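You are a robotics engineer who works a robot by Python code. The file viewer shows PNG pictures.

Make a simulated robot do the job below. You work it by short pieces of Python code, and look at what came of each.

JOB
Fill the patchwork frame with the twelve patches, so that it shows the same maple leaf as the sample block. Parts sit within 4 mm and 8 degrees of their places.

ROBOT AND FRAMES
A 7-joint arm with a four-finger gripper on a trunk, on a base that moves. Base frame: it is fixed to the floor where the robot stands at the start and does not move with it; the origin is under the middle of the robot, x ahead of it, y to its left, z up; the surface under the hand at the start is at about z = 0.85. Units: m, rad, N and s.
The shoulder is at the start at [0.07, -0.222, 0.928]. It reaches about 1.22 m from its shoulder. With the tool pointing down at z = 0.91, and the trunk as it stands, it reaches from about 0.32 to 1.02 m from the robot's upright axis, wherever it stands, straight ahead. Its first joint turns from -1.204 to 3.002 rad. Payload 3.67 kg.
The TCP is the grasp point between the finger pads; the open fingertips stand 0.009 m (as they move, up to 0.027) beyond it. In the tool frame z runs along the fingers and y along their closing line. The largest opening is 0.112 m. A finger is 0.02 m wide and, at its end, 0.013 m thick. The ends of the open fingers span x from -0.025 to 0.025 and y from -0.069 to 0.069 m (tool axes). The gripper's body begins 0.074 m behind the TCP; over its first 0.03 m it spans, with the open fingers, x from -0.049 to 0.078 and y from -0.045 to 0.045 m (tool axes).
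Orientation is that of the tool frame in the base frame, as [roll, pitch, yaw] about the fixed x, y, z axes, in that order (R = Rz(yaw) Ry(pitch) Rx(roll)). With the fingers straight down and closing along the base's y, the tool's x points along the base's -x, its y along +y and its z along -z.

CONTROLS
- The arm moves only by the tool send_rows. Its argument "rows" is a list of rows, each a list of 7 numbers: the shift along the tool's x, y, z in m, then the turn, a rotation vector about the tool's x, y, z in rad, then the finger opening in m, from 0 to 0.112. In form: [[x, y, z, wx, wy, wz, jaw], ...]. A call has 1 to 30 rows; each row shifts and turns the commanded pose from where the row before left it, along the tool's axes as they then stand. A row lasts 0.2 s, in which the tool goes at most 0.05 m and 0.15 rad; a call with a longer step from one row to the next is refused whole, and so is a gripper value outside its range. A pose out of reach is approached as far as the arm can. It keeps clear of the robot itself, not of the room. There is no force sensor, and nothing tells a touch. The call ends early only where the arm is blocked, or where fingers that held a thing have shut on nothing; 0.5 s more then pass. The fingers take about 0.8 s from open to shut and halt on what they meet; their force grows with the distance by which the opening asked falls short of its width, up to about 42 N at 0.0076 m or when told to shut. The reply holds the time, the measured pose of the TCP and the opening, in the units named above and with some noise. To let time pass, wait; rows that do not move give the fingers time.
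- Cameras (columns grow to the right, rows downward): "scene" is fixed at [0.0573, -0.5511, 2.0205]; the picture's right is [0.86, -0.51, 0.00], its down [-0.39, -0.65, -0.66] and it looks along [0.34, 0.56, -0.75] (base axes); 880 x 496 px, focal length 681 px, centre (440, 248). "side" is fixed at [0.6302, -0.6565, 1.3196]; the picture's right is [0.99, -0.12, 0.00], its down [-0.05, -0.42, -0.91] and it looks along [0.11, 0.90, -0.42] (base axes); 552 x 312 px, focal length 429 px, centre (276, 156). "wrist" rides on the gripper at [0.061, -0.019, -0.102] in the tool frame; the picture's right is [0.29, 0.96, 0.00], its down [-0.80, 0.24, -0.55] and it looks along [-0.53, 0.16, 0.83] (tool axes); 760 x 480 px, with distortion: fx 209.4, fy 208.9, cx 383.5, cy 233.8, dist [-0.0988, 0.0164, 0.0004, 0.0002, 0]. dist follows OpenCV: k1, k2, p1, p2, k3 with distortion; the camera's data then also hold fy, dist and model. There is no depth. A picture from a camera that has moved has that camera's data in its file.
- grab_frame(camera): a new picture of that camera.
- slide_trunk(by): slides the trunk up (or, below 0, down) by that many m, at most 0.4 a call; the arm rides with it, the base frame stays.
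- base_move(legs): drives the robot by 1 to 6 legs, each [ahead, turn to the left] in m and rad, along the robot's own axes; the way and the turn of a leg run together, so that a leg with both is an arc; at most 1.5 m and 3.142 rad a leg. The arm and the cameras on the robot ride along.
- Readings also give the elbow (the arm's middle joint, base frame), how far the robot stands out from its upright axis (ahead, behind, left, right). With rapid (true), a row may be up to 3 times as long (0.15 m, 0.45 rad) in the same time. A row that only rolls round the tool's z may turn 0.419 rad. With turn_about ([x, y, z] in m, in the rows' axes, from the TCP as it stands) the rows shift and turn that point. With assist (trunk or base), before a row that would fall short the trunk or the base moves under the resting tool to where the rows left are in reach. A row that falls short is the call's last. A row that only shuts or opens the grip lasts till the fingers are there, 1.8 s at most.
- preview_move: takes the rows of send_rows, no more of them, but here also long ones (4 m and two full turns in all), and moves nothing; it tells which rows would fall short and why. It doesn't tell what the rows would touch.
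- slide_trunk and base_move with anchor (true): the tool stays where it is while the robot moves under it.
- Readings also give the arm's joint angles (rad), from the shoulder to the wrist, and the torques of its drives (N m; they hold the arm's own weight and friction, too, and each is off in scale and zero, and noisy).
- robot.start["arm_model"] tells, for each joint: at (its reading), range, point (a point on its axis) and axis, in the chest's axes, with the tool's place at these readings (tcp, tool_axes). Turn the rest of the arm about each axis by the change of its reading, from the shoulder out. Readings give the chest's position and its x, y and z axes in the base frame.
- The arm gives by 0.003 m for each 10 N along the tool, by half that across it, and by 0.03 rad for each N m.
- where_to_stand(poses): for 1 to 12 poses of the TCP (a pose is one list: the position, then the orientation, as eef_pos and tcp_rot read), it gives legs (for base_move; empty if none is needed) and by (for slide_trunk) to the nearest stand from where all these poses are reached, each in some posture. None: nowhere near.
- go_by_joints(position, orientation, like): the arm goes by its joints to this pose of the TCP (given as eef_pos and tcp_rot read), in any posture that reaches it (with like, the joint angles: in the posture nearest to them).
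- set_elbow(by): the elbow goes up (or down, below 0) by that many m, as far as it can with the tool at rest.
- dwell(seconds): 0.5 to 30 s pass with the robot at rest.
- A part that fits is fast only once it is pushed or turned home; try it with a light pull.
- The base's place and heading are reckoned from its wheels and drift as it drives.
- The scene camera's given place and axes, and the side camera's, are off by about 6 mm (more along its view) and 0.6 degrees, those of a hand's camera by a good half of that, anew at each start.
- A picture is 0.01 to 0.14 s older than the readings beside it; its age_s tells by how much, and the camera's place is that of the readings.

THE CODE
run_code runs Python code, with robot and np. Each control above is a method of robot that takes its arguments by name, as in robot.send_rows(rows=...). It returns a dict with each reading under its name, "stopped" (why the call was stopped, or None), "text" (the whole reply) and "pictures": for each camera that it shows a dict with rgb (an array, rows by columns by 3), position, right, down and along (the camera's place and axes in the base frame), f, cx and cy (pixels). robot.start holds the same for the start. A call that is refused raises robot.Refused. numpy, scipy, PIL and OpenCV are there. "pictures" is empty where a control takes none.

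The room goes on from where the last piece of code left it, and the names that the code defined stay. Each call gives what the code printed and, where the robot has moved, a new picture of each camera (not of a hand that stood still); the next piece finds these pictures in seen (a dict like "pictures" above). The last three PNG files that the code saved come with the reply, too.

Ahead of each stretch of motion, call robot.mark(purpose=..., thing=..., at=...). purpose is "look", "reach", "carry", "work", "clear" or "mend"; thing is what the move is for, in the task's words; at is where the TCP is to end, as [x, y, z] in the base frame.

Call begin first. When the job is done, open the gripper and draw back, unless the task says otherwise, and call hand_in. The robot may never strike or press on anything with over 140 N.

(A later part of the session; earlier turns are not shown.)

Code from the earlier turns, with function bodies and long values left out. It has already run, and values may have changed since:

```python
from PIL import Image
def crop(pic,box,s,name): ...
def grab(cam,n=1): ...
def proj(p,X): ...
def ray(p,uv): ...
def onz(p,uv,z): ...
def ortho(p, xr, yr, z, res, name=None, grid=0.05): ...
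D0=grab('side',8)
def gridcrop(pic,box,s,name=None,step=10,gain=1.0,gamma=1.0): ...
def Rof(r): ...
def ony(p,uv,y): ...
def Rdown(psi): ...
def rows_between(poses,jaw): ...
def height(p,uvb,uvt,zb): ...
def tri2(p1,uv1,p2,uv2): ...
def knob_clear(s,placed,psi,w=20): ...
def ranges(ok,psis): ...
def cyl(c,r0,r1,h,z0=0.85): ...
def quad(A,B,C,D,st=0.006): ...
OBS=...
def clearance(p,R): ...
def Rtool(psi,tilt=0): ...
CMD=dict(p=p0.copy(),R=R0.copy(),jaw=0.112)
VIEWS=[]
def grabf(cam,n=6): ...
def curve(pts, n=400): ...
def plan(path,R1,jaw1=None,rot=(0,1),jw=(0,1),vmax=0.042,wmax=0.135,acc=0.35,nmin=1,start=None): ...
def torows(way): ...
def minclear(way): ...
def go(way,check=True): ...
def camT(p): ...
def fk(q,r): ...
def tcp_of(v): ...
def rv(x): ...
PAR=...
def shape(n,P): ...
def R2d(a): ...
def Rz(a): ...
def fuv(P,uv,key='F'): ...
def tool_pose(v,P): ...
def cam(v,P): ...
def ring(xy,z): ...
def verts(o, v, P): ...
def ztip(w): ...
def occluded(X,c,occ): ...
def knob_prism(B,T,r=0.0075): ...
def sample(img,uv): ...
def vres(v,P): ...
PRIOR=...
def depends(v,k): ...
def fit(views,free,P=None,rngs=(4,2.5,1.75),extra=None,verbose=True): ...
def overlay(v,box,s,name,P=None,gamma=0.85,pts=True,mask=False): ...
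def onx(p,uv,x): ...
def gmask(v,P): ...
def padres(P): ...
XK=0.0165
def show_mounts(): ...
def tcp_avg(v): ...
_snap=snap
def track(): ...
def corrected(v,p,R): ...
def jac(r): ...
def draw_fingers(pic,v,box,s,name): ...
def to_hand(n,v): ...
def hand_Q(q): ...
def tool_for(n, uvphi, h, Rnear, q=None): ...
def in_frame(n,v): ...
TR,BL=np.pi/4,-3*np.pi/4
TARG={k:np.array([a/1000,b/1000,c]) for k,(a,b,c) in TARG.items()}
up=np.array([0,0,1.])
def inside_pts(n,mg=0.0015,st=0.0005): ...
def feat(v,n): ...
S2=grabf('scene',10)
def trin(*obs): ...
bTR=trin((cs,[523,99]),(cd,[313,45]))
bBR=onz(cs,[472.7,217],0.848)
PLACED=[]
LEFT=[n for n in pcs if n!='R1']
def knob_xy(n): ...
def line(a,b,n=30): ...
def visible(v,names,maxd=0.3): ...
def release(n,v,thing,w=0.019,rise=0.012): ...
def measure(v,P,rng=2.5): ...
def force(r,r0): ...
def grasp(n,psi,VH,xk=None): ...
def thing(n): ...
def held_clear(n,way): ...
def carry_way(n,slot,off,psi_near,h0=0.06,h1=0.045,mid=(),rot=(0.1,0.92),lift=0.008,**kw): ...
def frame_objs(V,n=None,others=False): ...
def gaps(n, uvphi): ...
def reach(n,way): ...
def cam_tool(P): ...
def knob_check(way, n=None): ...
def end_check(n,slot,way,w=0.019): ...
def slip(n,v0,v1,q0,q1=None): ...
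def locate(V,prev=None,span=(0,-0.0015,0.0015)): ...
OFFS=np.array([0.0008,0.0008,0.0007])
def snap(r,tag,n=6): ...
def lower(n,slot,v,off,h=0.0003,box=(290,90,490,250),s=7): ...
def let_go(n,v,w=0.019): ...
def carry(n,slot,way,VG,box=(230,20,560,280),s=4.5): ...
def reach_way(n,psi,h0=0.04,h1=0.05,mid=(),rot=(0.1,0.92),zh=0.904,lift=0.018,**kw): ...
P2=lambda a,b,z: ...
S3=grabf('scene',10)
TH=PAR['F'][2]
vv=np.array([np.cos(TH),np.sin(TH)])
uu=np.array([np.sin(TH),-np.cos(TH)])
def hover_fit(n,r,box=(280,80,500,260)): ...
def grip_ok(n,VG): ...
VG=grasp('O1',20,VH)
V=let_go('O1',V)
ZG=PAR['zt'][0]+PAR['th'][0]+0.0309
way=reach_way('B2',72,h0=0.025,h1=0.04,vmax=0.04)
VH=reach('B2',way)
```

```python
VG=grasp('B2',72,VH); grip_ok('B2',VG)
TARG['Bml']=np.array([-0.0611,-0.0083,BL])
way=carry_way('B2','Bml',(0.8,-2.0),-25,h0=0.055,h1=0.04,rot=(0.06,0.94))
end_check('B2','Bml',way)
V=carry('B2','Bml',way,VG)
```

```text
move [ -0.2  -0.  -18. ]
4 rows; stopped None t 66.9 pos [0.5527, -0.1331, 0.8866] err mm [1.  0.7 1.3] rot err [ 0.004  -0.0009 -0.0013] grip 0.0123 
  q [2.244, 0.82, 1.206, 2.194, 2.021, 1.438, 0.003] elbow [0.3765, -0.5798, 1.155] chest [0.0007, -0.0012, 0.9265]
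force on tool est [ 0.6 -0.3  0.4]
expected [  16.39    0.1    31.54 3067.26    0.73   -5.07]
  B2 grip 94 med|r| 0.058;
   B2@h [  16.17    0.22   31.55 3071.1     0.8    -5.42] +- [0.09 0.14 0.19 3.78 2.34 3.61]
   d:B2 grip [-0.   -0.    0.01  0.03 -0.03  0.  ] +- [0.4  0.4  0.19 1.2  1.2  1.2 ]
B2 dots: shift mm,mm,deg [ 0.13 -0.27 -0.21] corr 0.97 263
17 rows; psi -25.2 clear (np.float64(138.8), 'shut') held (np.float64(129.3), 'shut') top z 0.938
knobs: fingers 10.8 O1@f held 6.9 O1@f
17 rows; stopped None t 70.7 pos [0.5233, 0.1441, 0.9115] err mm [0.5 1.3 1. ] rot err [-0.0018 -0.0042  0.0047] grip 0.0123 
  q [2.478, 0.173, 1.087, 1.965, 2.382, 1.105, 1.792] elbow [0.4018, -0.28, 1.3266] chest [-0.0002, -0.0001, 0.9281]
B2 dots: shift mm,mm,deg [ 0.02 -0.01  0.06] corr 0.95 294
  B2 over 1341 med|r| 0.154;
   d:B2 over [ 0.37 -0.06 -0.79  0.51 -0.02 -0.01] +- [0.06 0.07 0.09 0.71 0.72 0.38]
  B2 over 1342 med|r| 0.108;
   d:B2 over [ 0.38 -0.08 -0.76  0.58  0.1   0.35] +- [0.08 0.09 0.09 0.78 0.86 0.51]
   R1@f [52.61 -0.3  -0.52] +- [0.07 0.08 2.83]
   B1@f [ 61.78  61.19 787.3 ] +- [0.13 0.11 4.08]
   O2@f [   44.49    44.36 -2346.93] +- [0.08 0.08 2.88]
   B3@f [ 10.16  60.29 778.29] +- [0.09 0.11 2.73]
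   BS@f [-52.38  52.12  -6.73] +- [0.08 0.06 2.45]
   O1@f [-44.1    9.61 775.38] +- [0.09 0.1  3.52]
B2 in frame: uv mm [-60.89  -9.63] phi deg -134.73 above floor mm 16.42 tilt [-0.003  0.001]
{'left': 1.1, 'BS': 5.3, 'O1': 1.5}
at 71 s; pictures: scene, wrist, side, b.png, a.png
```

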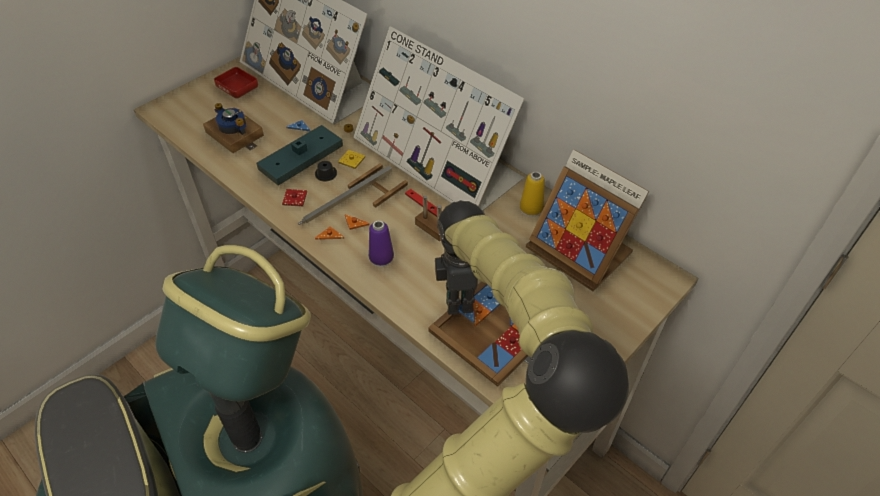

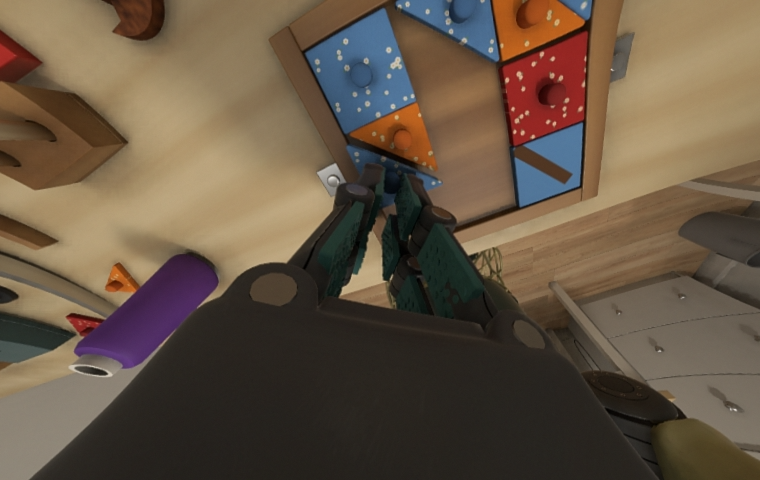

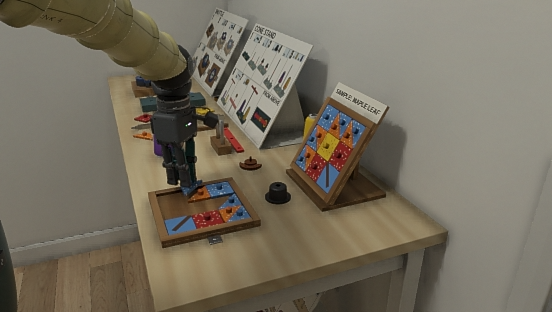

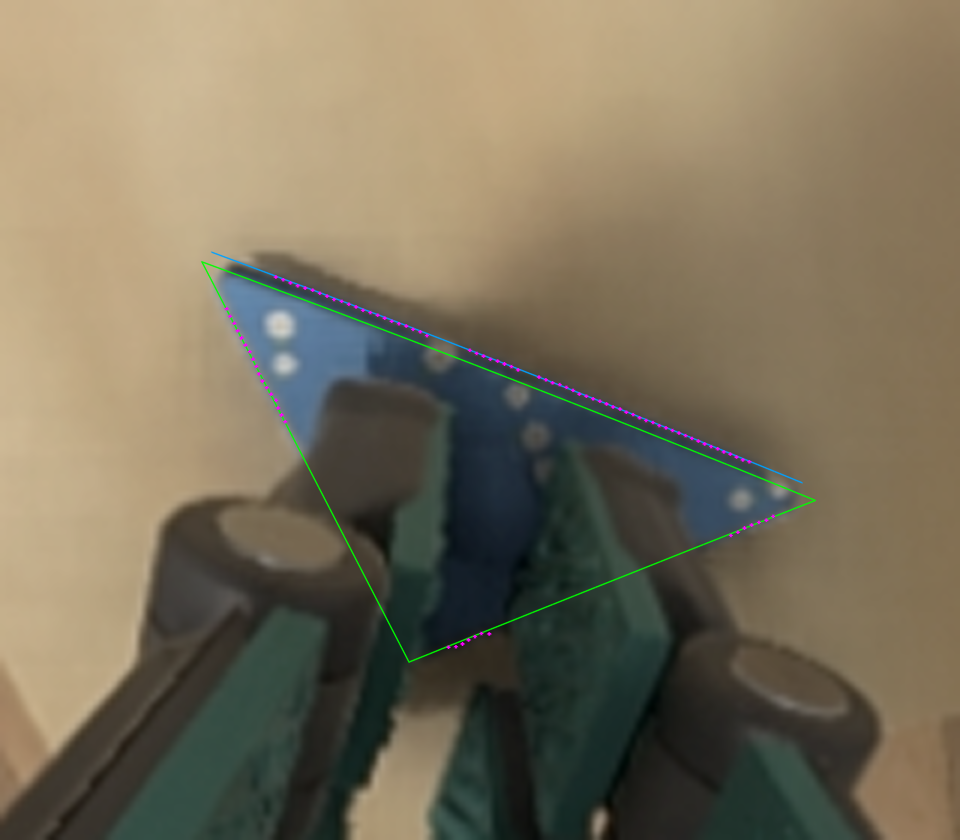

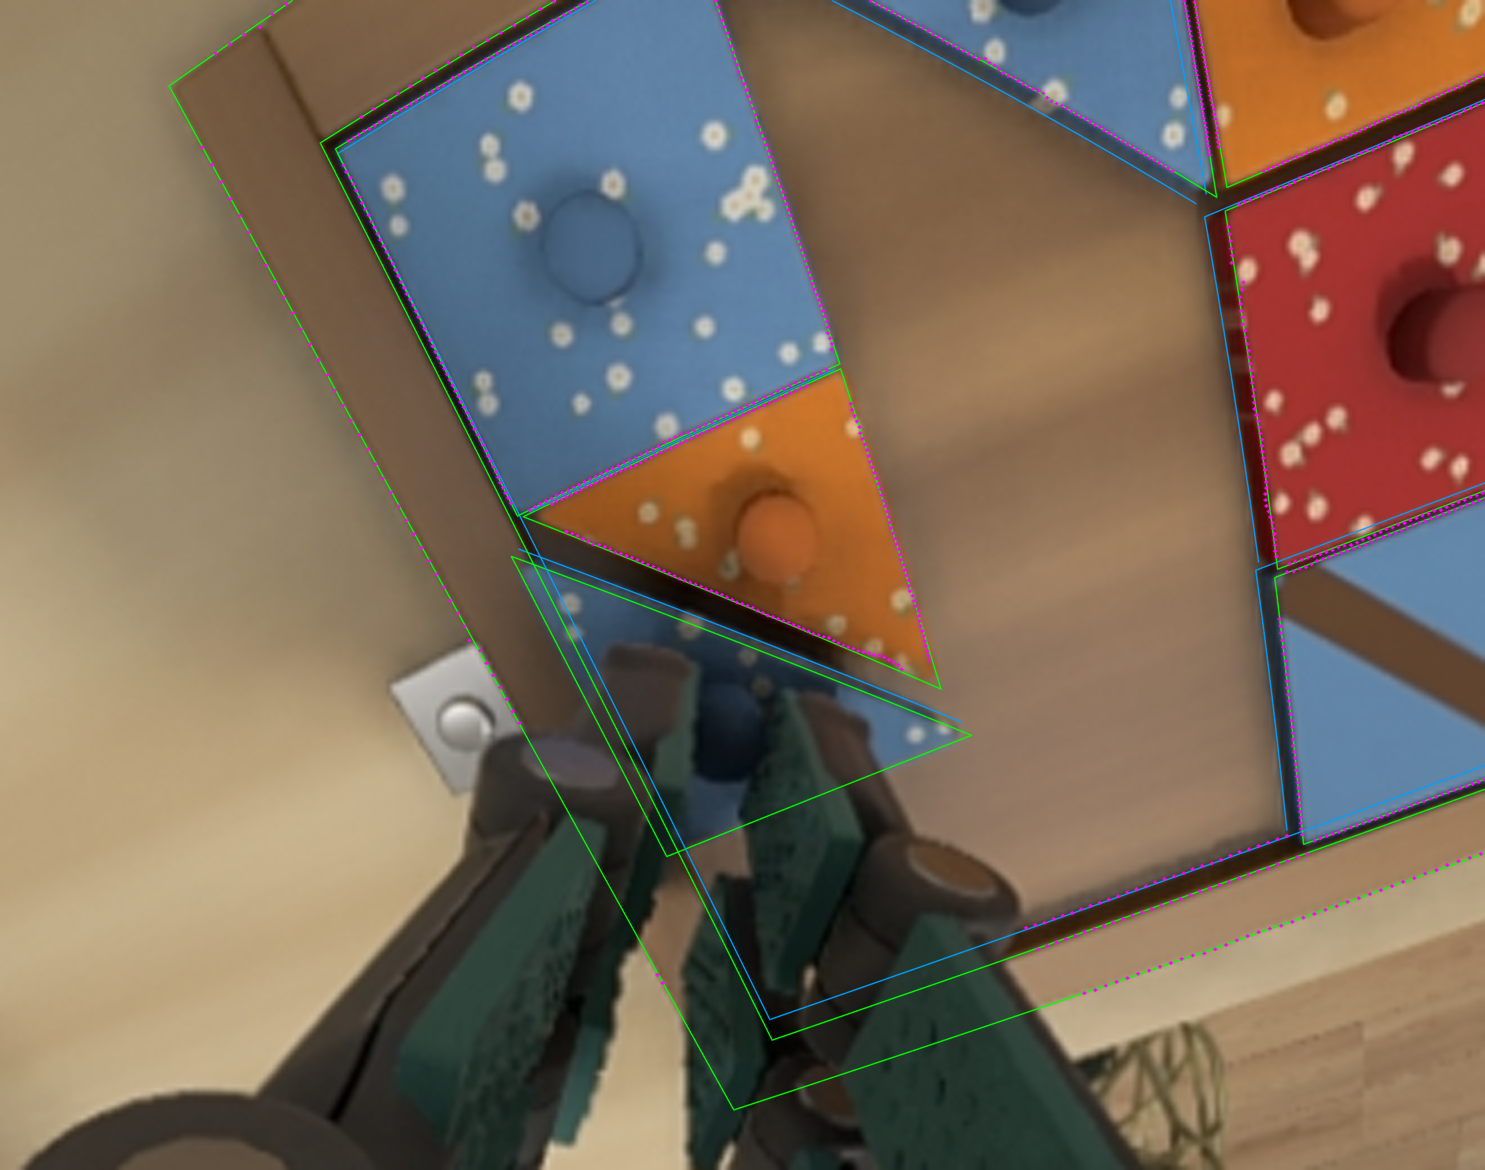

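```python
TARG['Bml']=np.array([-0.0612,-0.0083,BL-0.004])
V=lower('B2','Bml',V,(0.7,-2.0),h=0.0003)
```

```text
gaps on entry {'left': 1.6, 'BS': 5.8, 'O1': 2.0} at end {'left': 0.9, 'BS': 3.8, 'O1': 1.1}
4 rows; stopped None t 71.8 pos [0.5241, 0.1451, 0.8951] err mm [-0.1  1.5  0.7] rot err [-0.0015 -0.0056  0.0064] grip 0.0123 
  q [2.468, 0.162, 1.072, 1.976, 2.367, 1.075, 1.81] elbow [0.4056, -0.2755, 1.3224] chest [-0.0001, 0.0001, 0.9281]
force on tool est [ 0.1  0.2 -0.5]
B2 dots: shift mm,mm,deg [-0.01 -0.03 -0.01] corr 0.98 294
  B2 set 1345 med|r| 0.11;
   d:B2 set [-0.28 -0.33 -0.38  0.98 -0.23  0.18] +- [0.05 0.05 0.08 0.64 0.74 0.36]
B2 in frame: uv mm [-61.31  -9.11] phi deg -135.19 above floor mm 0.42 tilt [-0.003  0.   ]
{'left': 0.8, 'BS': 4.6, 'O1': 1.7}
at 72 s; pictures: scene, wrist, side, a.png
```

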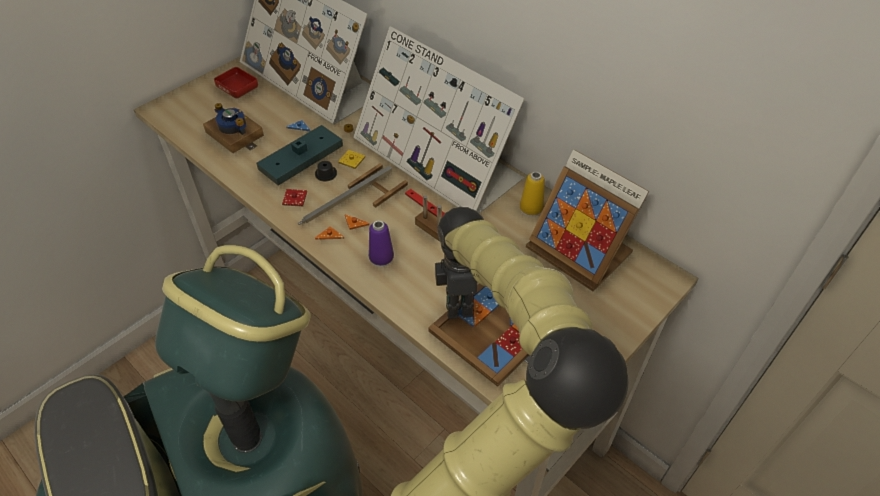

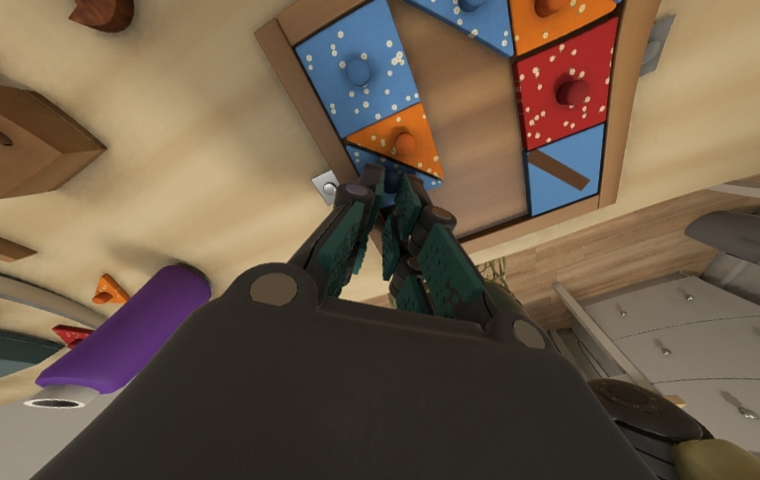

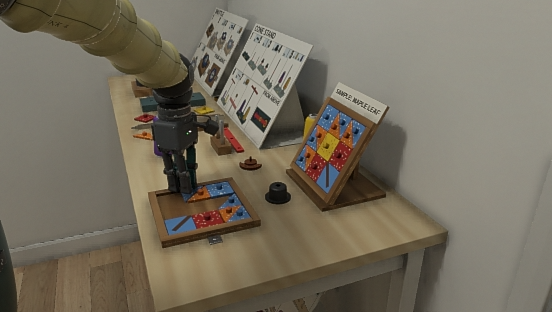

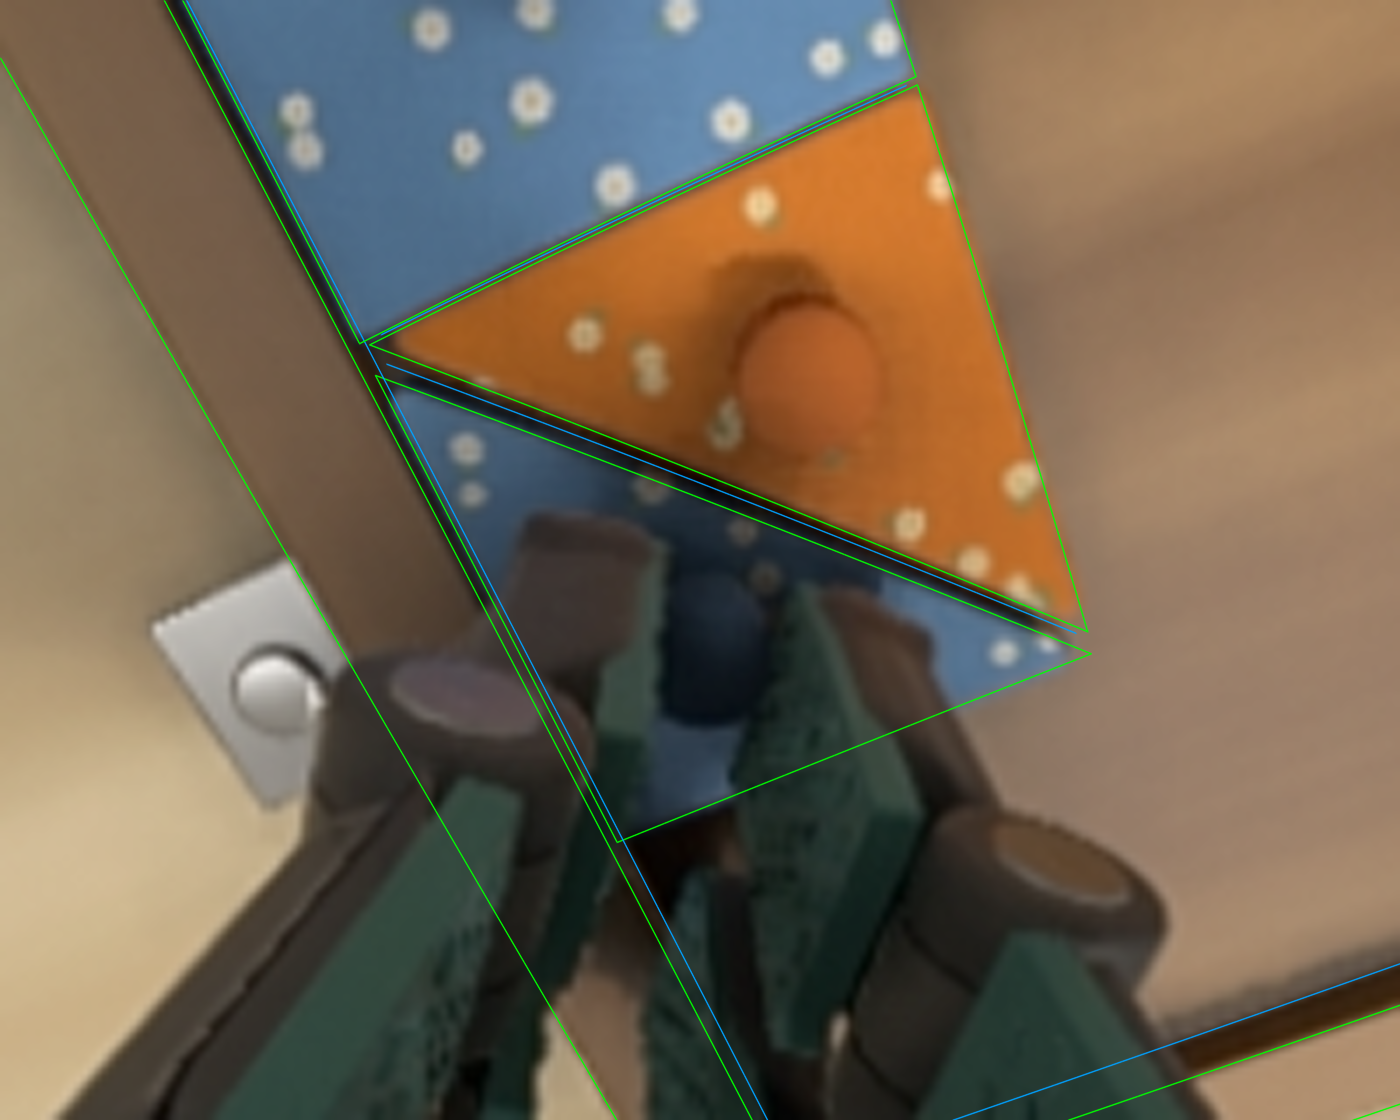

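```python
V=let_go('B2',V)
byt={v['tag']:v for v in VIEWS}
ims=[ortho(cam(v,PAR),(-1.0,0.6),(-0.4,1.3),0.0,0.003,None,0.2) for v in (byt['start'],byt['O1 over'],S3)]
Image.fromarray(np.concatenate(ims,1)).save('a.png')
print('stool seat',trin((cam(byt['O2 hover'],PAR),[108,308]),(cam(byt['O1 over'],PAR),[60,287])))
legs=[[0.0,float(np.pi/2+TH)],[0.33,0.0],[0.0,-1.32]]
hd=legs[0][1]+legs[2][1]; ax=0.33*np.array([np.cos(legs[0][1]),np.sin(legs[0][1]),0]); print(ax,np.degrees(hd))
def as_now(p,psi): return Rz(hd).T@(np.array(p)-ax),Rz(hd).T@Rtool(psi),0.026
def tcp_at(xy,psi,z): return np.array([*xy,z])-Rtool(psi)[:,0]*XK
for n,psi,slot,psi2 in (('B4',20,'Bbl',123),('O4',215,'Obl',124),('O3',45,'Otm',-18),('R2',100,'Rb',60),('Y',78,'Y',60)):
    w=[(CMD['p']+0.14*up,CMD['R'],0.026),as_now(tcp_at(PAR[n][:2],psi,1.02),(psi+5)/2),as_now(tcp_at(PAR[n][:2],psi,1.0),psi),as_now(tcp_at(PAR[n][:2],psi,ZG),psi),as_now(tcp_at(PAR[n][:2],psi,1.02),psi),as_now(tcp_at(fuv(PAR,TARG[slot][:2]),psi2,0.98),psi2),as_now(tcp_at(fuv(PAR,TARG[slot][:2]),psi2,0.893),psi2)]
    print(n,robot.preview_move(rows=torows(w))['text'])
psis=np.arange(-90,271,15)
for n in LEFT: print(n,np.degrees(PAR[n][2]).round(1),[(int(p),int(1000*clearance(tcp_at(PAR[n][:2],p,ZG),Rtool(p))[0])) for p in psis])
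```

```text
B2 in frame: uv mm [-61.31  -9.11] phi deg -135.19 above floor mm 0.42 tilt [-0.003  0.   ]
1 rows; stopped None t 72.4 pos [0.525, 0.1456, 0.8952] err mm [0.8 2.  0.3] rot err [ 0.0005 -0.0065  0.0064] grip 0.0195 
  q [2.468, 0.164, 1.072, 1.976, 2.368, 1.077, 1.808] elbow [0.4056, -0.2755, 1.3224] chest [-0.0002, -0.0, 0.9281]
force on tool est [ 0.4  0.2 -0.2]
  B2 off 1331 med|r| 0.119;
   d:B2 off [-0.01 -0.59 -0.13  0.27 -0.44 -0.63] +- [0.05 0.05 0.08 0.64 0.74 0.35]
B2 in frame: uv mm [-61.06  -8.94] phi deg -135.19 above floor mm 1.1 tilt [-0.003 -0.001]
B2 dots: shift mm,mm,deg [-0.24 -0.13  0.06] corr 0.96 186
B2 in frame: uv mm [-61.31  -9.03] phi deg -135.13 above floor mm -0.0 tilt [-0.003 -0.001]
{'left': 0.8, 'BS': 4.6, 'O1': 1.6}
stool seat (array([-1.01725,  0.38542,  0.47938]), [1.4, 1.9])
[-0.08907  0.31775  0.     ] 30.028367645141838
B4 would fall short: row 6, 7 (row 6: joint 1, 6 at its end (1 is at the shoulder); short by 0.03 m and 0.07 rad; another posture of the arm reaches the last pose; with assist the robot looks for a place from which the rows are in reach)
O4 would fall short: row 6, 7 (row 6: joint 1, 6 at its end (1 is at the shoulder); short by 0.04 m and 0.14 rad; another posture of the arm reaches the last pose; with assist the robot looks for a place from which the rows are in reach)
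O3 every row is in reach
R2 would fall short: row 6, 7 (row 6: joint 1, 6 at its end (1 is at the shoulder); short by 0.093 m and 0.105 rad; another posture of the arm reaches the last pose; with assist the robot looks for a place from which the rows are in reach)
Y would fall short: row 6, 7 (row 6: joint 1, 6 at its end (1 is at the shoulder); short by 0.054 m and 0.017 rad; another posture of the arm reaches the last pose; with assist the robot looks for a place from which the rows are in reach)
O3 -146.7 [(-90, 29), (-75, 31), (-60, 26), (-45, 25), (-30, 27), (-15, 33), (0, 41), (15, 47), (30, 47), (45, 43), (60, 45), (75, 41), (90, 44), (105, 42), (120, 43), (135, 43), (150, 46), (165, 47), (180, 47), (195, 44), (210, 36), (225, 29), (240, 26), (255, 26), (270, 29)]
O4 61.6 [(-90, 22), (-75, 24), (-60, 19), (-45, 18), (-30, 20), (-15, 26), (0, 34), (15, 41), (30, 40), (45, 41), (60, 44), (75, 48), (90, 54), (105, 56), (120, 50), (135, 45), (150, 41), (165, 40), (180, 40), (195, 38), (210, 29), (225, 22), (240, 19), (255, 18), (270, 22)]
R2 54.9 [(-90, 21), (-75, 26), (-60, 20), (-45, 18), (-30, 19), (-15, 26), (0, 33), (15, 37), (30, 32), (45, 25), (60, 22), (75, 22), (90, 25), (105, 27), (120, 22), (135, 21), (150, 23), (165, 28), (180, 29), (195, 34), (210, 28), (225, 23), (240, 19), (255, 18), (270, 21)]
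Y 33.9 [(-90, 15), (-75, 20), (-60, 15), (-45, 13), (-30, 8), (-15, 9), (0, 13), (15, 14), (30, 10), (45, 7), (60, 13), (75, 17), (90, 20), (105, 24), (120, 18), (135, 17), (150, 13), (165, 11), (180, 13), (195, 18), (210, 14), (225, 11), (240, 12), (255, 13), (270, 15)]
B4 48.1 [(-90, 32), (-75, 42), (-60, 41), (-45, 34), (-30, 30), (-15, 27), (0, 26), (15, 28), (30, 21), (45, 13), (60, 9), (75, 8), (90, 10), (105, 15), (120, 10), (135, 7), (150, 8), (165, 13), (180, 20), (195, 27), (210, 22), (225, 20), (240, 21), (255, 25), (270, 32)]
at 72 s; pictures: scene, wrist, side, a.png
```

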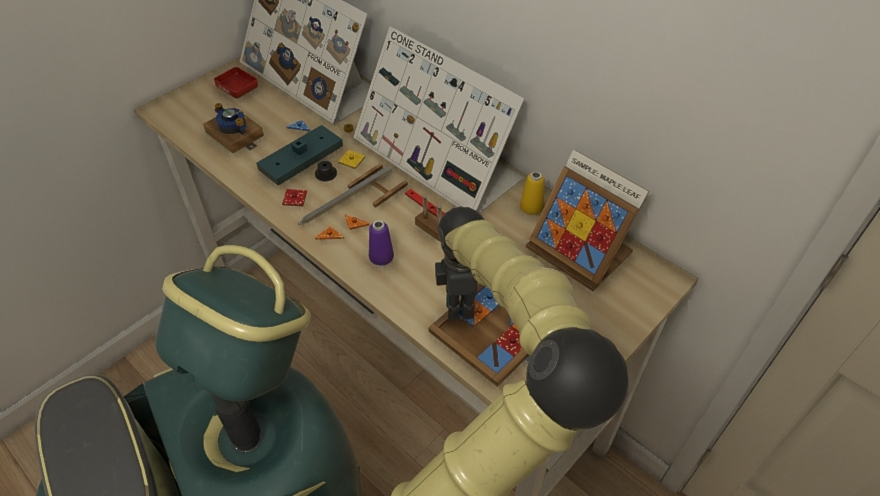

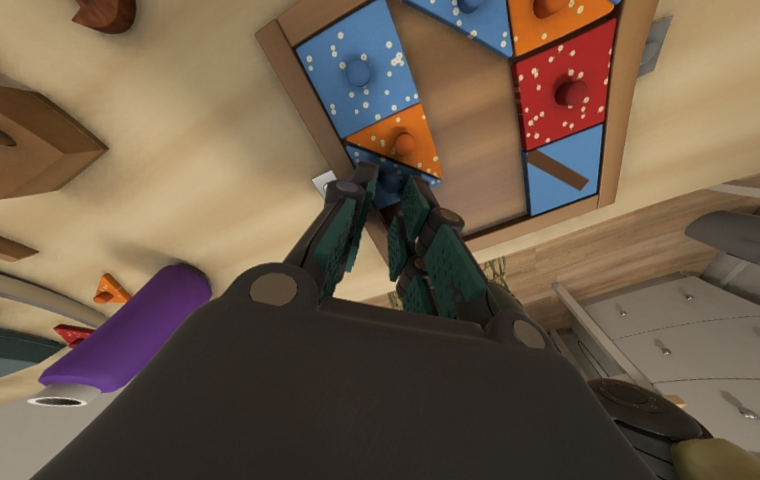

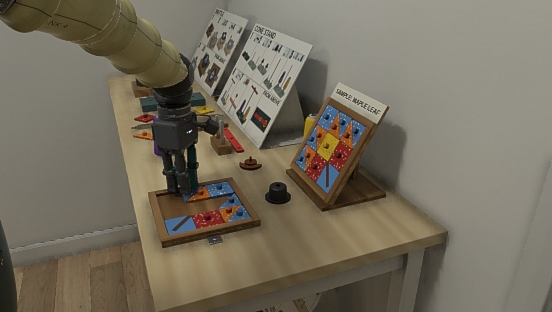

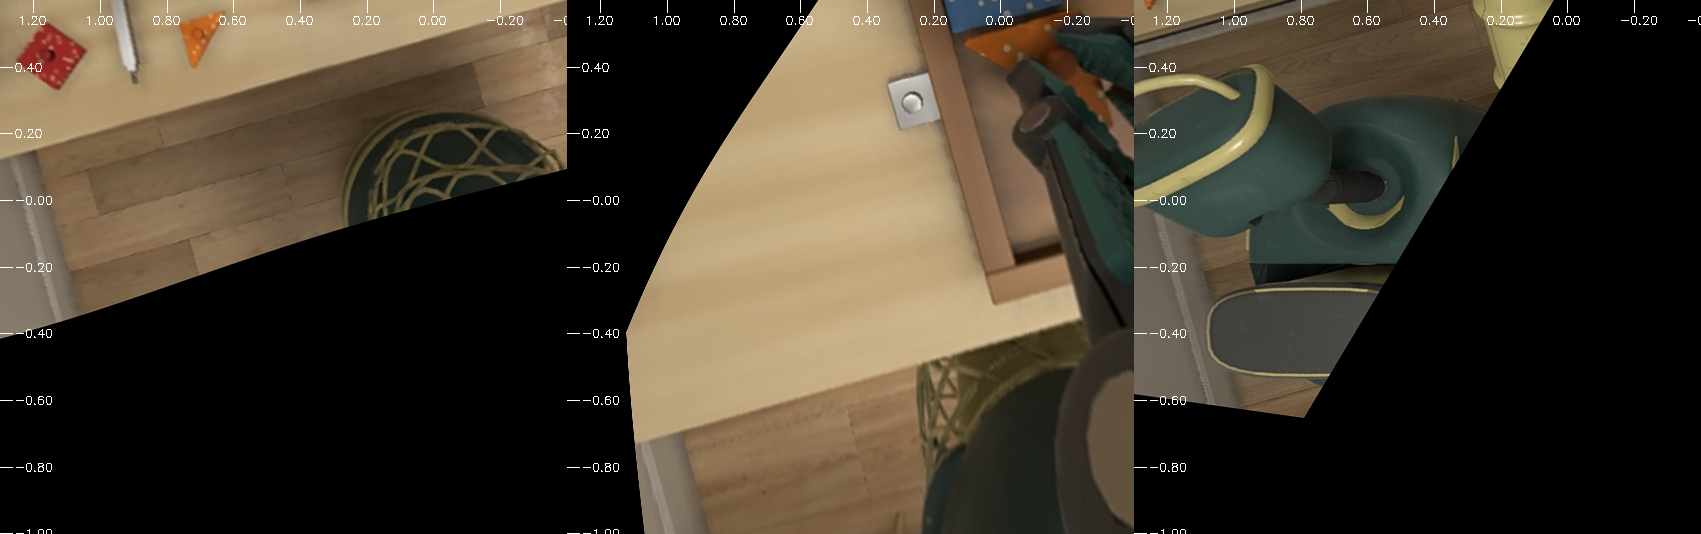

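```python
SEQ=(('B4',15,'Bbl',117.6),('O4',210,'Obl',119),('R2',100,'Rb',61),('O3',45,'Otm',-18),('Y',80,'Y',62))
def trial(a,b,hdeg):
    global ax,hd
    ax=np.array([*(a*vv-b*uu),0]); hd=np.radians(hdeg); out=[]
    for seq in (SEQ[:2],SEQ[1:4],SEQ[3:]):
        w=[(CMD['p']+0.14*up,CMD['R'],0.026)]; last=-25+hdeg
        for n,psi,slot,psi2 in seq:
            if abs(psi-last)>170: w.append(as_now(tcp_at(PAR[n][:2],psi,1.02),(psi+last)/2))
            w+=[as_now(tcp_at(PAR[n][:2],psi,1.0),psi),as_now(tcp_at(PAR[n][:2],psi,ZG),psi),as_now(tcp_at(PAR[n][:2],psi,1.01),psi),as_now(tcp_at(fuv(PAR,TARG[slot][:2]),psi2,0.97),psi2),as_now(tcp_at(fuv(PAR,TARG[slot][:2]),psi2,0.893),psi2)]; last=psi2
        try: out.append(robot.preview_move(rows=torows(w))['text'][:110])
        except robot.Refused as e: out.append(str(e)[:60])
    print(a,b,hdeg,out)
trial(0,0.42,15.7); trial(-0.04,0.40,15.7); trial(-0.08,0.37,22); trial(-0.08,0.42,15.7)
```

```text
0 0.42 15.7 ['every row is in reach', 'every row is in reach', 'every row is in reach']
-0.04 0.4 15.7 ['every row is in reach', 'every row is in reach', 'every row is in reach']
-0.08 0.37 22 ['every row is in reach', 'every row is in reach', 'every row is in reach']
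-0.08 0.42 15.7 ['every row is in reach', 'every row is in reach', 'every row is in reach']
at 72 s; pictures: scene, wrist, side
```

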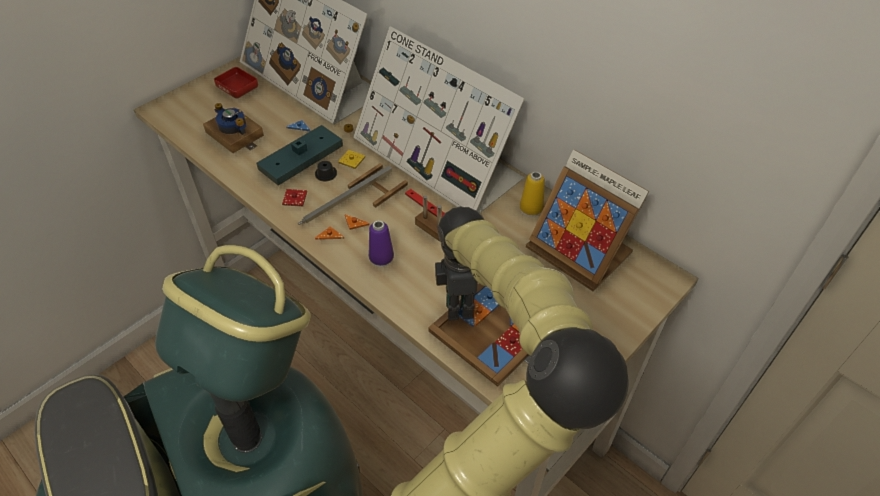

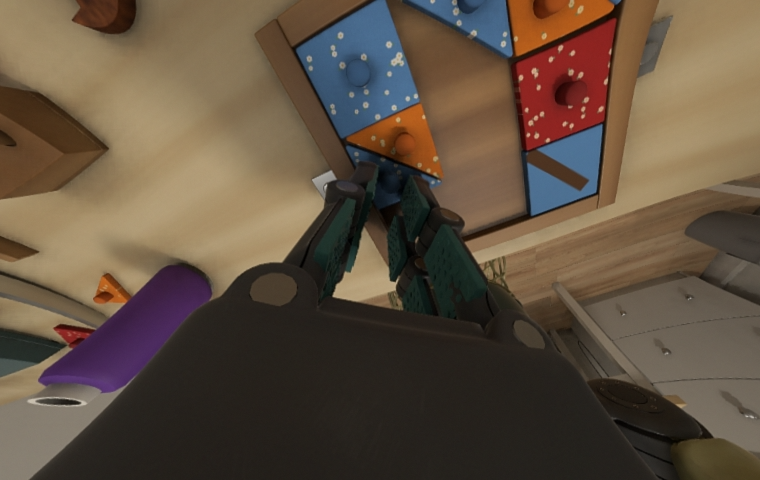

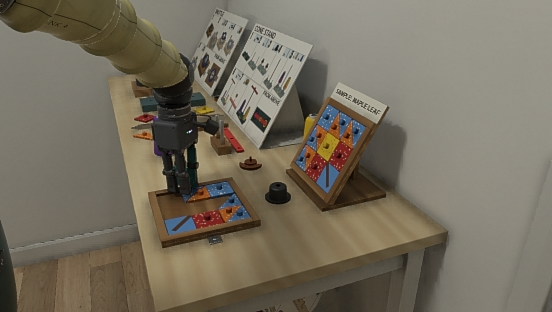

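```python
tgt=np.array([0.49,0.13,1.04]); robot.mark(purpose='clear',thing='blue triangle patch',at=[float(x) for x in tgt])
a=CMD['p']+0.02*up
way=plan(np.r_[line(CMD['p'],a)[:-1],curve([a,a+0.06*up,tgt])],Rtool(0),0.026,rot=(0.15,1.0),jw=(0.3,0.7),acc=0.25); knob_check(way)
r=go(way); V=snap(r,'before drive'); frame_objs(V); locate(V,span=(0,))
for o in PLACED: PRIOR[o]=(PAR[o].copy(),np.array([0.0002,0.0002,0.005]))
fit([V],['d:'+V['tag']]+PLACED,rngs=(1.75,)); overlay(V,(300,60,560,260),5,'a.png',pts=False)
axn=-0.04*vv-0.40*uu; al=float(np.arctan2(axn[1],axn[0])); legs=[[0.0,al],[float(np.linalg.norm(axn)),0.0],[0.0,float(TH-al)]]; print(legs)
robot.mark(purpose='reach',thing='blue triangle patch',at=[float(x) for x in tcp_at(PAR['B4'][:2],15,ZG)])
r=robot.base_move(legs=legs); print(r['text'])
```

```text
knobs: fingers 2.1 B2@f held 9000 None
8 rows; stopped None t 74.5 pos [0.4907, 0.1309, 1.0401] err mm [0.7 0.9 0.1] rot err [ 0.0026 -0.007   0.001 ] grip 0.0264 
  q [2.512, 0.283, 1.286, 1.902, 2.438, 1.361, 1.386] elbow [0.3771, -0.3319, 1.3342] chest [-0.0001, 0.0001, 0.928]
  before drive 1159 med|r| 0.174;
   d:before drive [-0.49 -0.53  0.16 -1.66  0.84  0.53] +- [0.18 0.2  0.18 0.95 0.94 0.58]
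  before drive 1158 med|r| 0.139;
   d:before drive [-0.49 -0.53  0.21 -1.43  0.69  0.12] +- [0.2  0.21 0.21 0.97 0.97 0.73]
   R1@f [52.48 -0.47 -0.61] +- [0.12 0.11 3.89]
   B1@f [ 61.77  61.22 786.97] +- [0.14 0.12 4.03]
   O2@f [   44.59    44.41 -2347.03] +- [0.13 0.12 3.83]
   B3@f [ 10.05  60.42 777.36] +- [0.12 0.11 3.67]
   BS@f [-52.29  52.23  -7.14] +- [0.12 0.11 3.6 ]
   O1@f [-44.07   9.52 774.78] +- [0.12 0.13 3.92]
   B2@f [  -61.18    -9.05 -2358.89] +- [0.13 0.13 3.97]
[[0.0, 1.9437625368982232], [0.4019950248448356, 0.0], [0.0, -1.6704649792860584]]
time_s: 85.7
eef_pos: [0.2856, 0.6395, 1.0407]
tcp_rot: [-3.141, -0.006, 0.288]
grip_width: 0.0264
joint angles: [2.512, 0.281, 1.285, 1.901, 2.44, 1.363, 1.384]
joint torques: [29.71, 7.11, 12.1, -13.83, -0.02, 0.2, -0.13]
elbow: [0.3073, 0.1624, 1.3339]
trunk travel left (down, up): [-0.376, 0.464]
robot x, y, heading: [-0.1477, 0.3739, 0.289]
stands out: [0.577, 0.28, 0.3, 0.409]
chest position: [-0.1483, 0.3759, 0.9282]
chest axes: [[0.9595, 0.2817, -0.0002], [-0.2817, 0.9595, 0.0001], [0.0002, -0.0001, 1.0]]
at 86 s; pictures: scene, wrist, side, a.png
```

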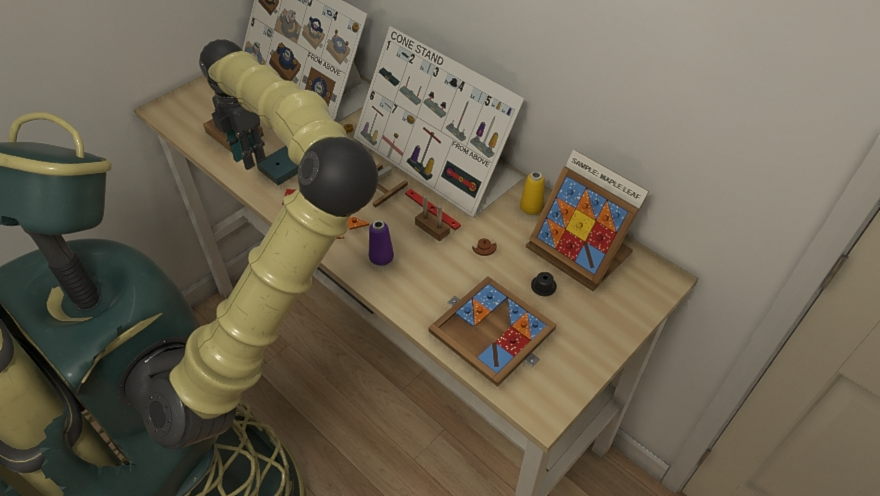

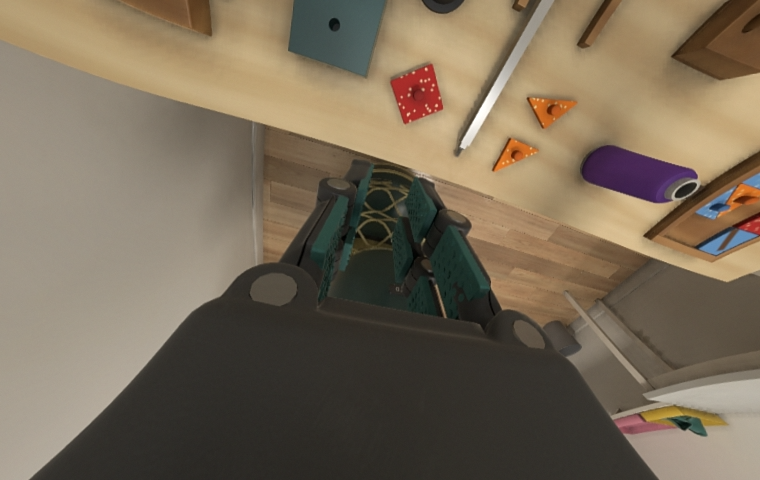

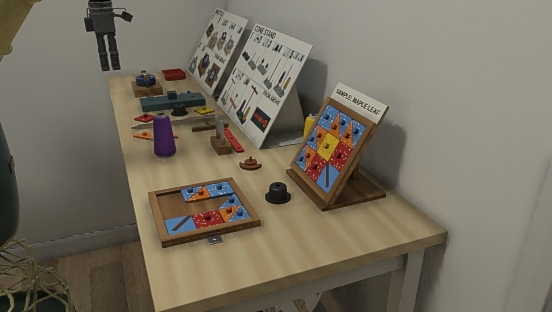

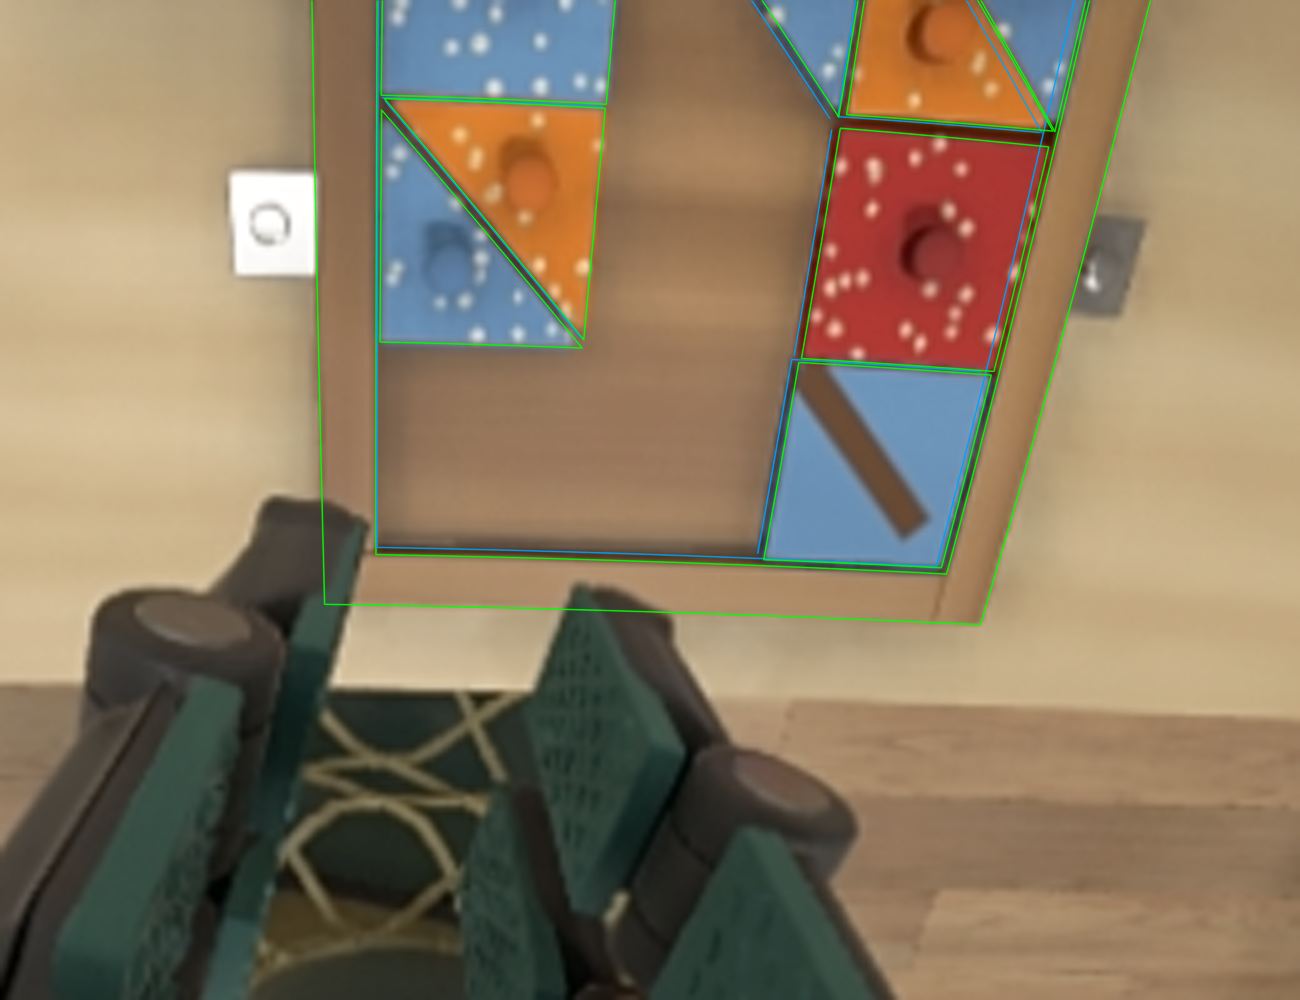

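```python
Vb=V; CMD_old={k:np.copy(v) for k,v in CMD.items()}
V=snap(r,'after drive'); V['objs']=['R2','O3','O4']
c=cam(V,PAR); print(onz(c,np.array([[418.5,94],[555,110],[515.5,155]]),0.8627),[PAR[n][:2] for n in V['objs']])
PRIOR['d:after drive']=(np.zeros(6),np.array([0.02,0.02,0.0005,0.0012,0.0012,0.03]))
A=onz(c,np.array([[418.5,94],[555,110],[515.5,155]]),0.8627)[:,:2]; B=np.array([PAR[n][:2] for n in V['objs']]); PAR['d:after drive'][:2]=(B-A).mean(0)
fit([V],['d:after drive'],rngs=(5,3,1.75))
V['objs']+=['Fo','Fi','stem']+PLACED
fit([V],['d:after drive'],rngs=(2.5,1.75))
overlay(V,(370,40,760,280),4,'a.png')
```

```text
[[0.36585 0.64531 0.8627 ]
 [0.45267 0.49658 0.8627 ]
 [0.38508 0.49503 0.8627 ]] [array([0.36805, 0.64389]), array([0.45561, 0.49577]), array([0.38921, 0.49117])]
  after drive 254 med|r| 0.149;
   d:after drive [ 2.87 -1.24 -0.21  0.14  0.07 -2.7 ] +- [0.25 0.27 0.3  1.12 1.13 0.93]
  after drive 371 med|r| 0.164;
   d:after drive [ 2.7  -1.3  -0.19 -0.91 -0.09 -0.18] +- [0.24 0.17 0.31 0.63 1.11 0.79]
at 86 s; pictures: a.png
```

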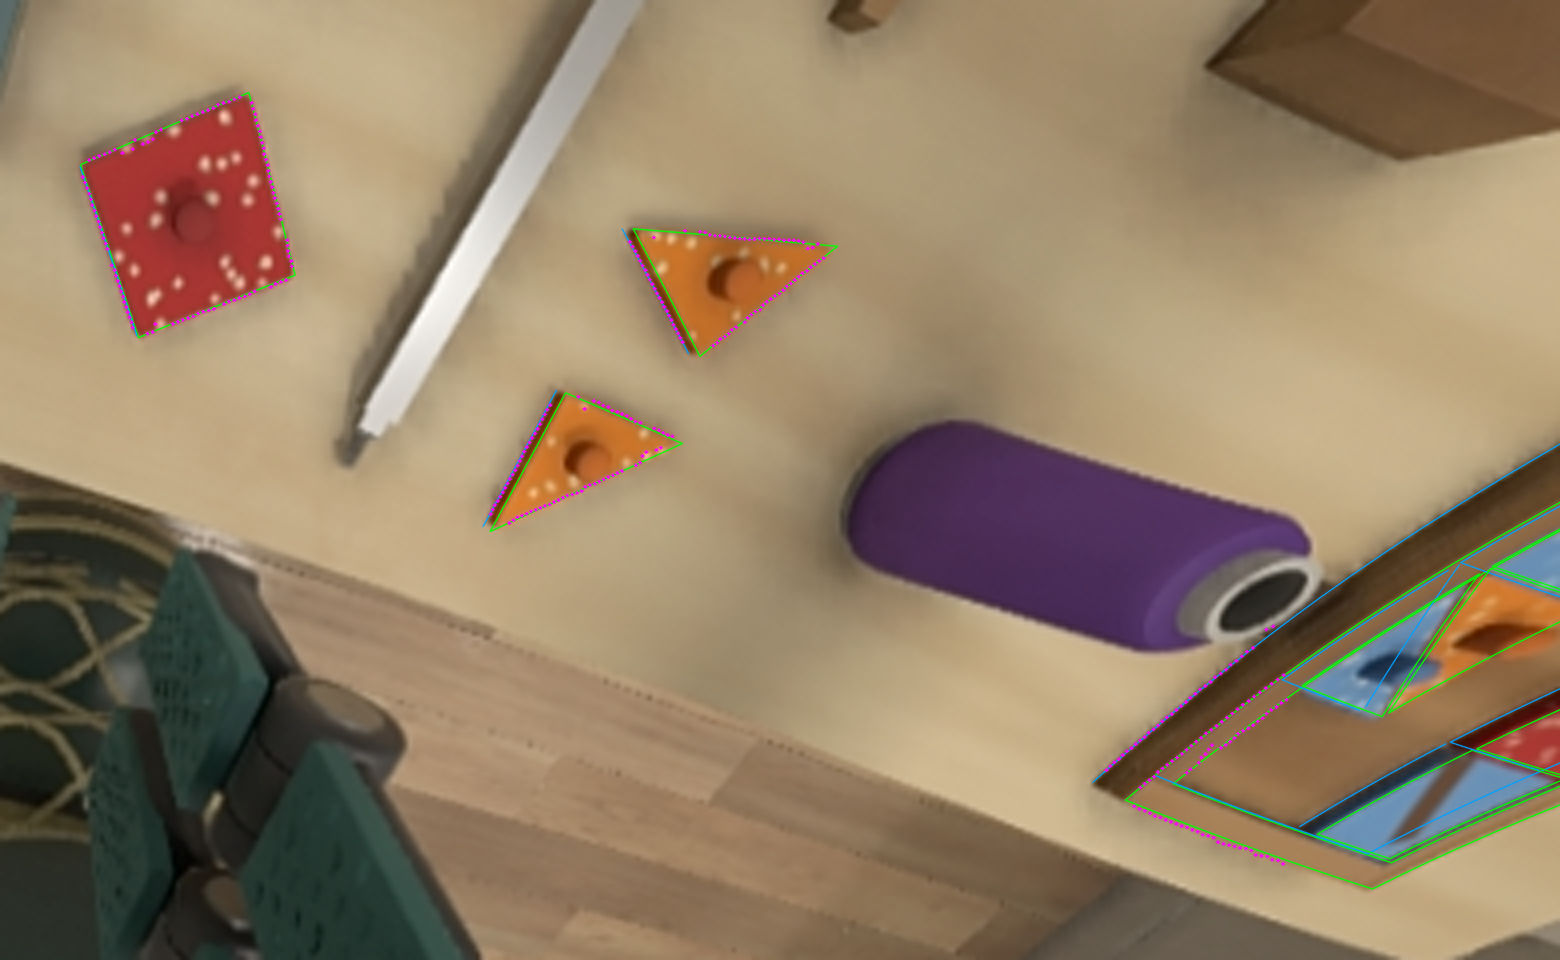

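```python
DRIFT=np.array([0.0027,-0.0013,0])
def snap(r,tag,n=6):
    v=_snap(r,tag,n); p,R=tcp_avg(v); p=p+DRIFT; pc=CMD['p']+OFFS
    print('read - cmd',((p-CMD['p'])*1000).round(1))
    if np.linalg.norm(pc-p)<0.003: p=(p+pc)/2
    v['tcp']=(p,R); v['objs']=[]; PAR['d:'+tag]=np.zeros(6); return v
p,R=tool_pose(V,PAR); CMD.update(p=p-OFFS,R=Rz(np.arctan2(0.2817,0.9595))@CMD_old['R'])
cs=cam(S2,PAR); cd=cam(D0,PAR)
b2R=onz(cs,[334,122],0.849); b2L=onz(cs,[238,63],0.849); b1L=onz(cs,[353.5,138],0.849); b2TR=trin((cs,[367,13]),(cd,[248,20])); b1TL=trin((cs,[389,26.5]),(cd,[255.5,23])); print(b2R,b2L,b1L,b2TR,b1TL)
tl=onz(cs,np.array([[256.5,163.5],[278,176.5],[341.5,137.5],[321.5,125]]),0.872); print(tl)
OBS['board2']=quad(b2R,b2L,b2TR[0]+b2L-b2R,b2TR[0]); OBS['board']=quad(bBR,b1L,b1TL[0],bTR[0]); OBS['teal']=np.r_[quad(*tl),quad(*(tl-[0,0,0.012]))]
OBS['nut']=cyl(onz(cs,[348,127],0.856),0.012,0.012,0.016)
for n in ('B4','Y','R2'): print(n,[(int(p),int(1000*clearance(tcp_at(PAR[n][:2],p,ZG),Rtool(p))[0])) for p in range(-45,211,15)])
t=tcp_at(PAR['B4'][:2],12,0.904)
way=reach_way('B4',12,h0=0.0,h1=0.05,mid=[t+[-0.05,-0.03,0.10]],lift=0.0,rot=(0,1),vmax=0.038)
print(np.array([[*w[0],clearance(w[0],w[1])[0]] for w in way]).round(3))
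assert minclear(way)[0]>20
VH=reach('B4',way)
```

```text
[0.57461 0.8603  0.849  ] [0.44819 1.25695 0.849  ] [0.5903  0.77337 0.849  ] (array([0.71344, 0.89479, 1.11184]), [0.4, 0.3]) (array([0.7327 , 0.81228, 1.11207]), [0.1, 0.1])
[[0.32877 0.78205 0.872  ]
 [0.35671 0.71051 0.872  ]
 [0.55399 0.76501 0.872  ]
 [0.53075 0.83799 0.872  ]]
B4 [(-45, 40), (-30, 36), (-15, 33), (0, 33), (15, 34), (30, 25), (45, 17), (60, 12), (75, 11), (90, 13), (105, 19), (120, 14), (135, 11), (150, 12), (165, 16), (180, 24), (195, 32), (210, 28)]
Y [(-45, 12), (-30, 8), (-15, 9), (0, 13), (15, 14), (30, 10), (45, 7), (60, 13), (75, 17), (90, 20), (105, 24), (120, 18), (135, 17), (150, 13), (165, 12), (180, 14), (195, 19), (210, 14)]
R2 [(-45, 17), (-30, 25), (-15, 34), (0, 39), (15, 40), (30, 32), (45, 25), (60, 22), (75, 22), (90, 25), (105, 27), (120, 22), (135, 21), (150, 23), (165, 28), (180, 29), (195, 34), (210, 30)]
13 rows, clearance (np.float64(33.8), 'teal') top z 1.038 at grasp (np.float64(0.03372921100486311), 'teal')
knobs: fingers 543.7 B2@f held 9000 None
[[0.291 0.646 1.038 0.148]
 [0.301 0.661 1.035 0.14 ]
 [0.315 0.683 1.031 0.13 ]
 [0.334 0.712 1.024 0.116]
 [0.353 0.741 1.016 0.094]
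 [0.373 0.769 1.007 0.075]
 [0.393 0.796 0.997 0.062]
 [0.413 0.823 0.984 0.05 ]
 [0.433 0.848 0.969 0.044]
 [0.452 0.87  0.949 0.047]
 [0.464 0.881 0.929 0.041]
 [0.469 0.885 0.912 0.035]
 [0.469 0.886 0.903 0.034]]
13 rows; stopped None t 88.7 pos [0.4671, 0.8874, 0.9071] err mm [-2.1  1.9  3.8] rot err [-0.0032 -0.0068  0.0055] grip 0.0264 
  q [2.149, -0.173, 1.133, 1.154, 2.316, 1.388, 1.194] elbow [0.361, 0.4223, 1.1912] chest [-0.1483, 0.3759, 0.9282]
read - cmd [-0.1  1.4  3. ]
  B4 hover 87 med|r| 0.074;
   B4 [486.39 887.77 835.69] +- [0.42 0.42 5.34]
   d:B4 hover [-0.   -0.   -0.01  0.    0.02  0.  ] +- [0.4  0.4  0.19 1.2  1.2  1.2 ]
at 89 s; pictures: scene, wrist, side, a.png
```

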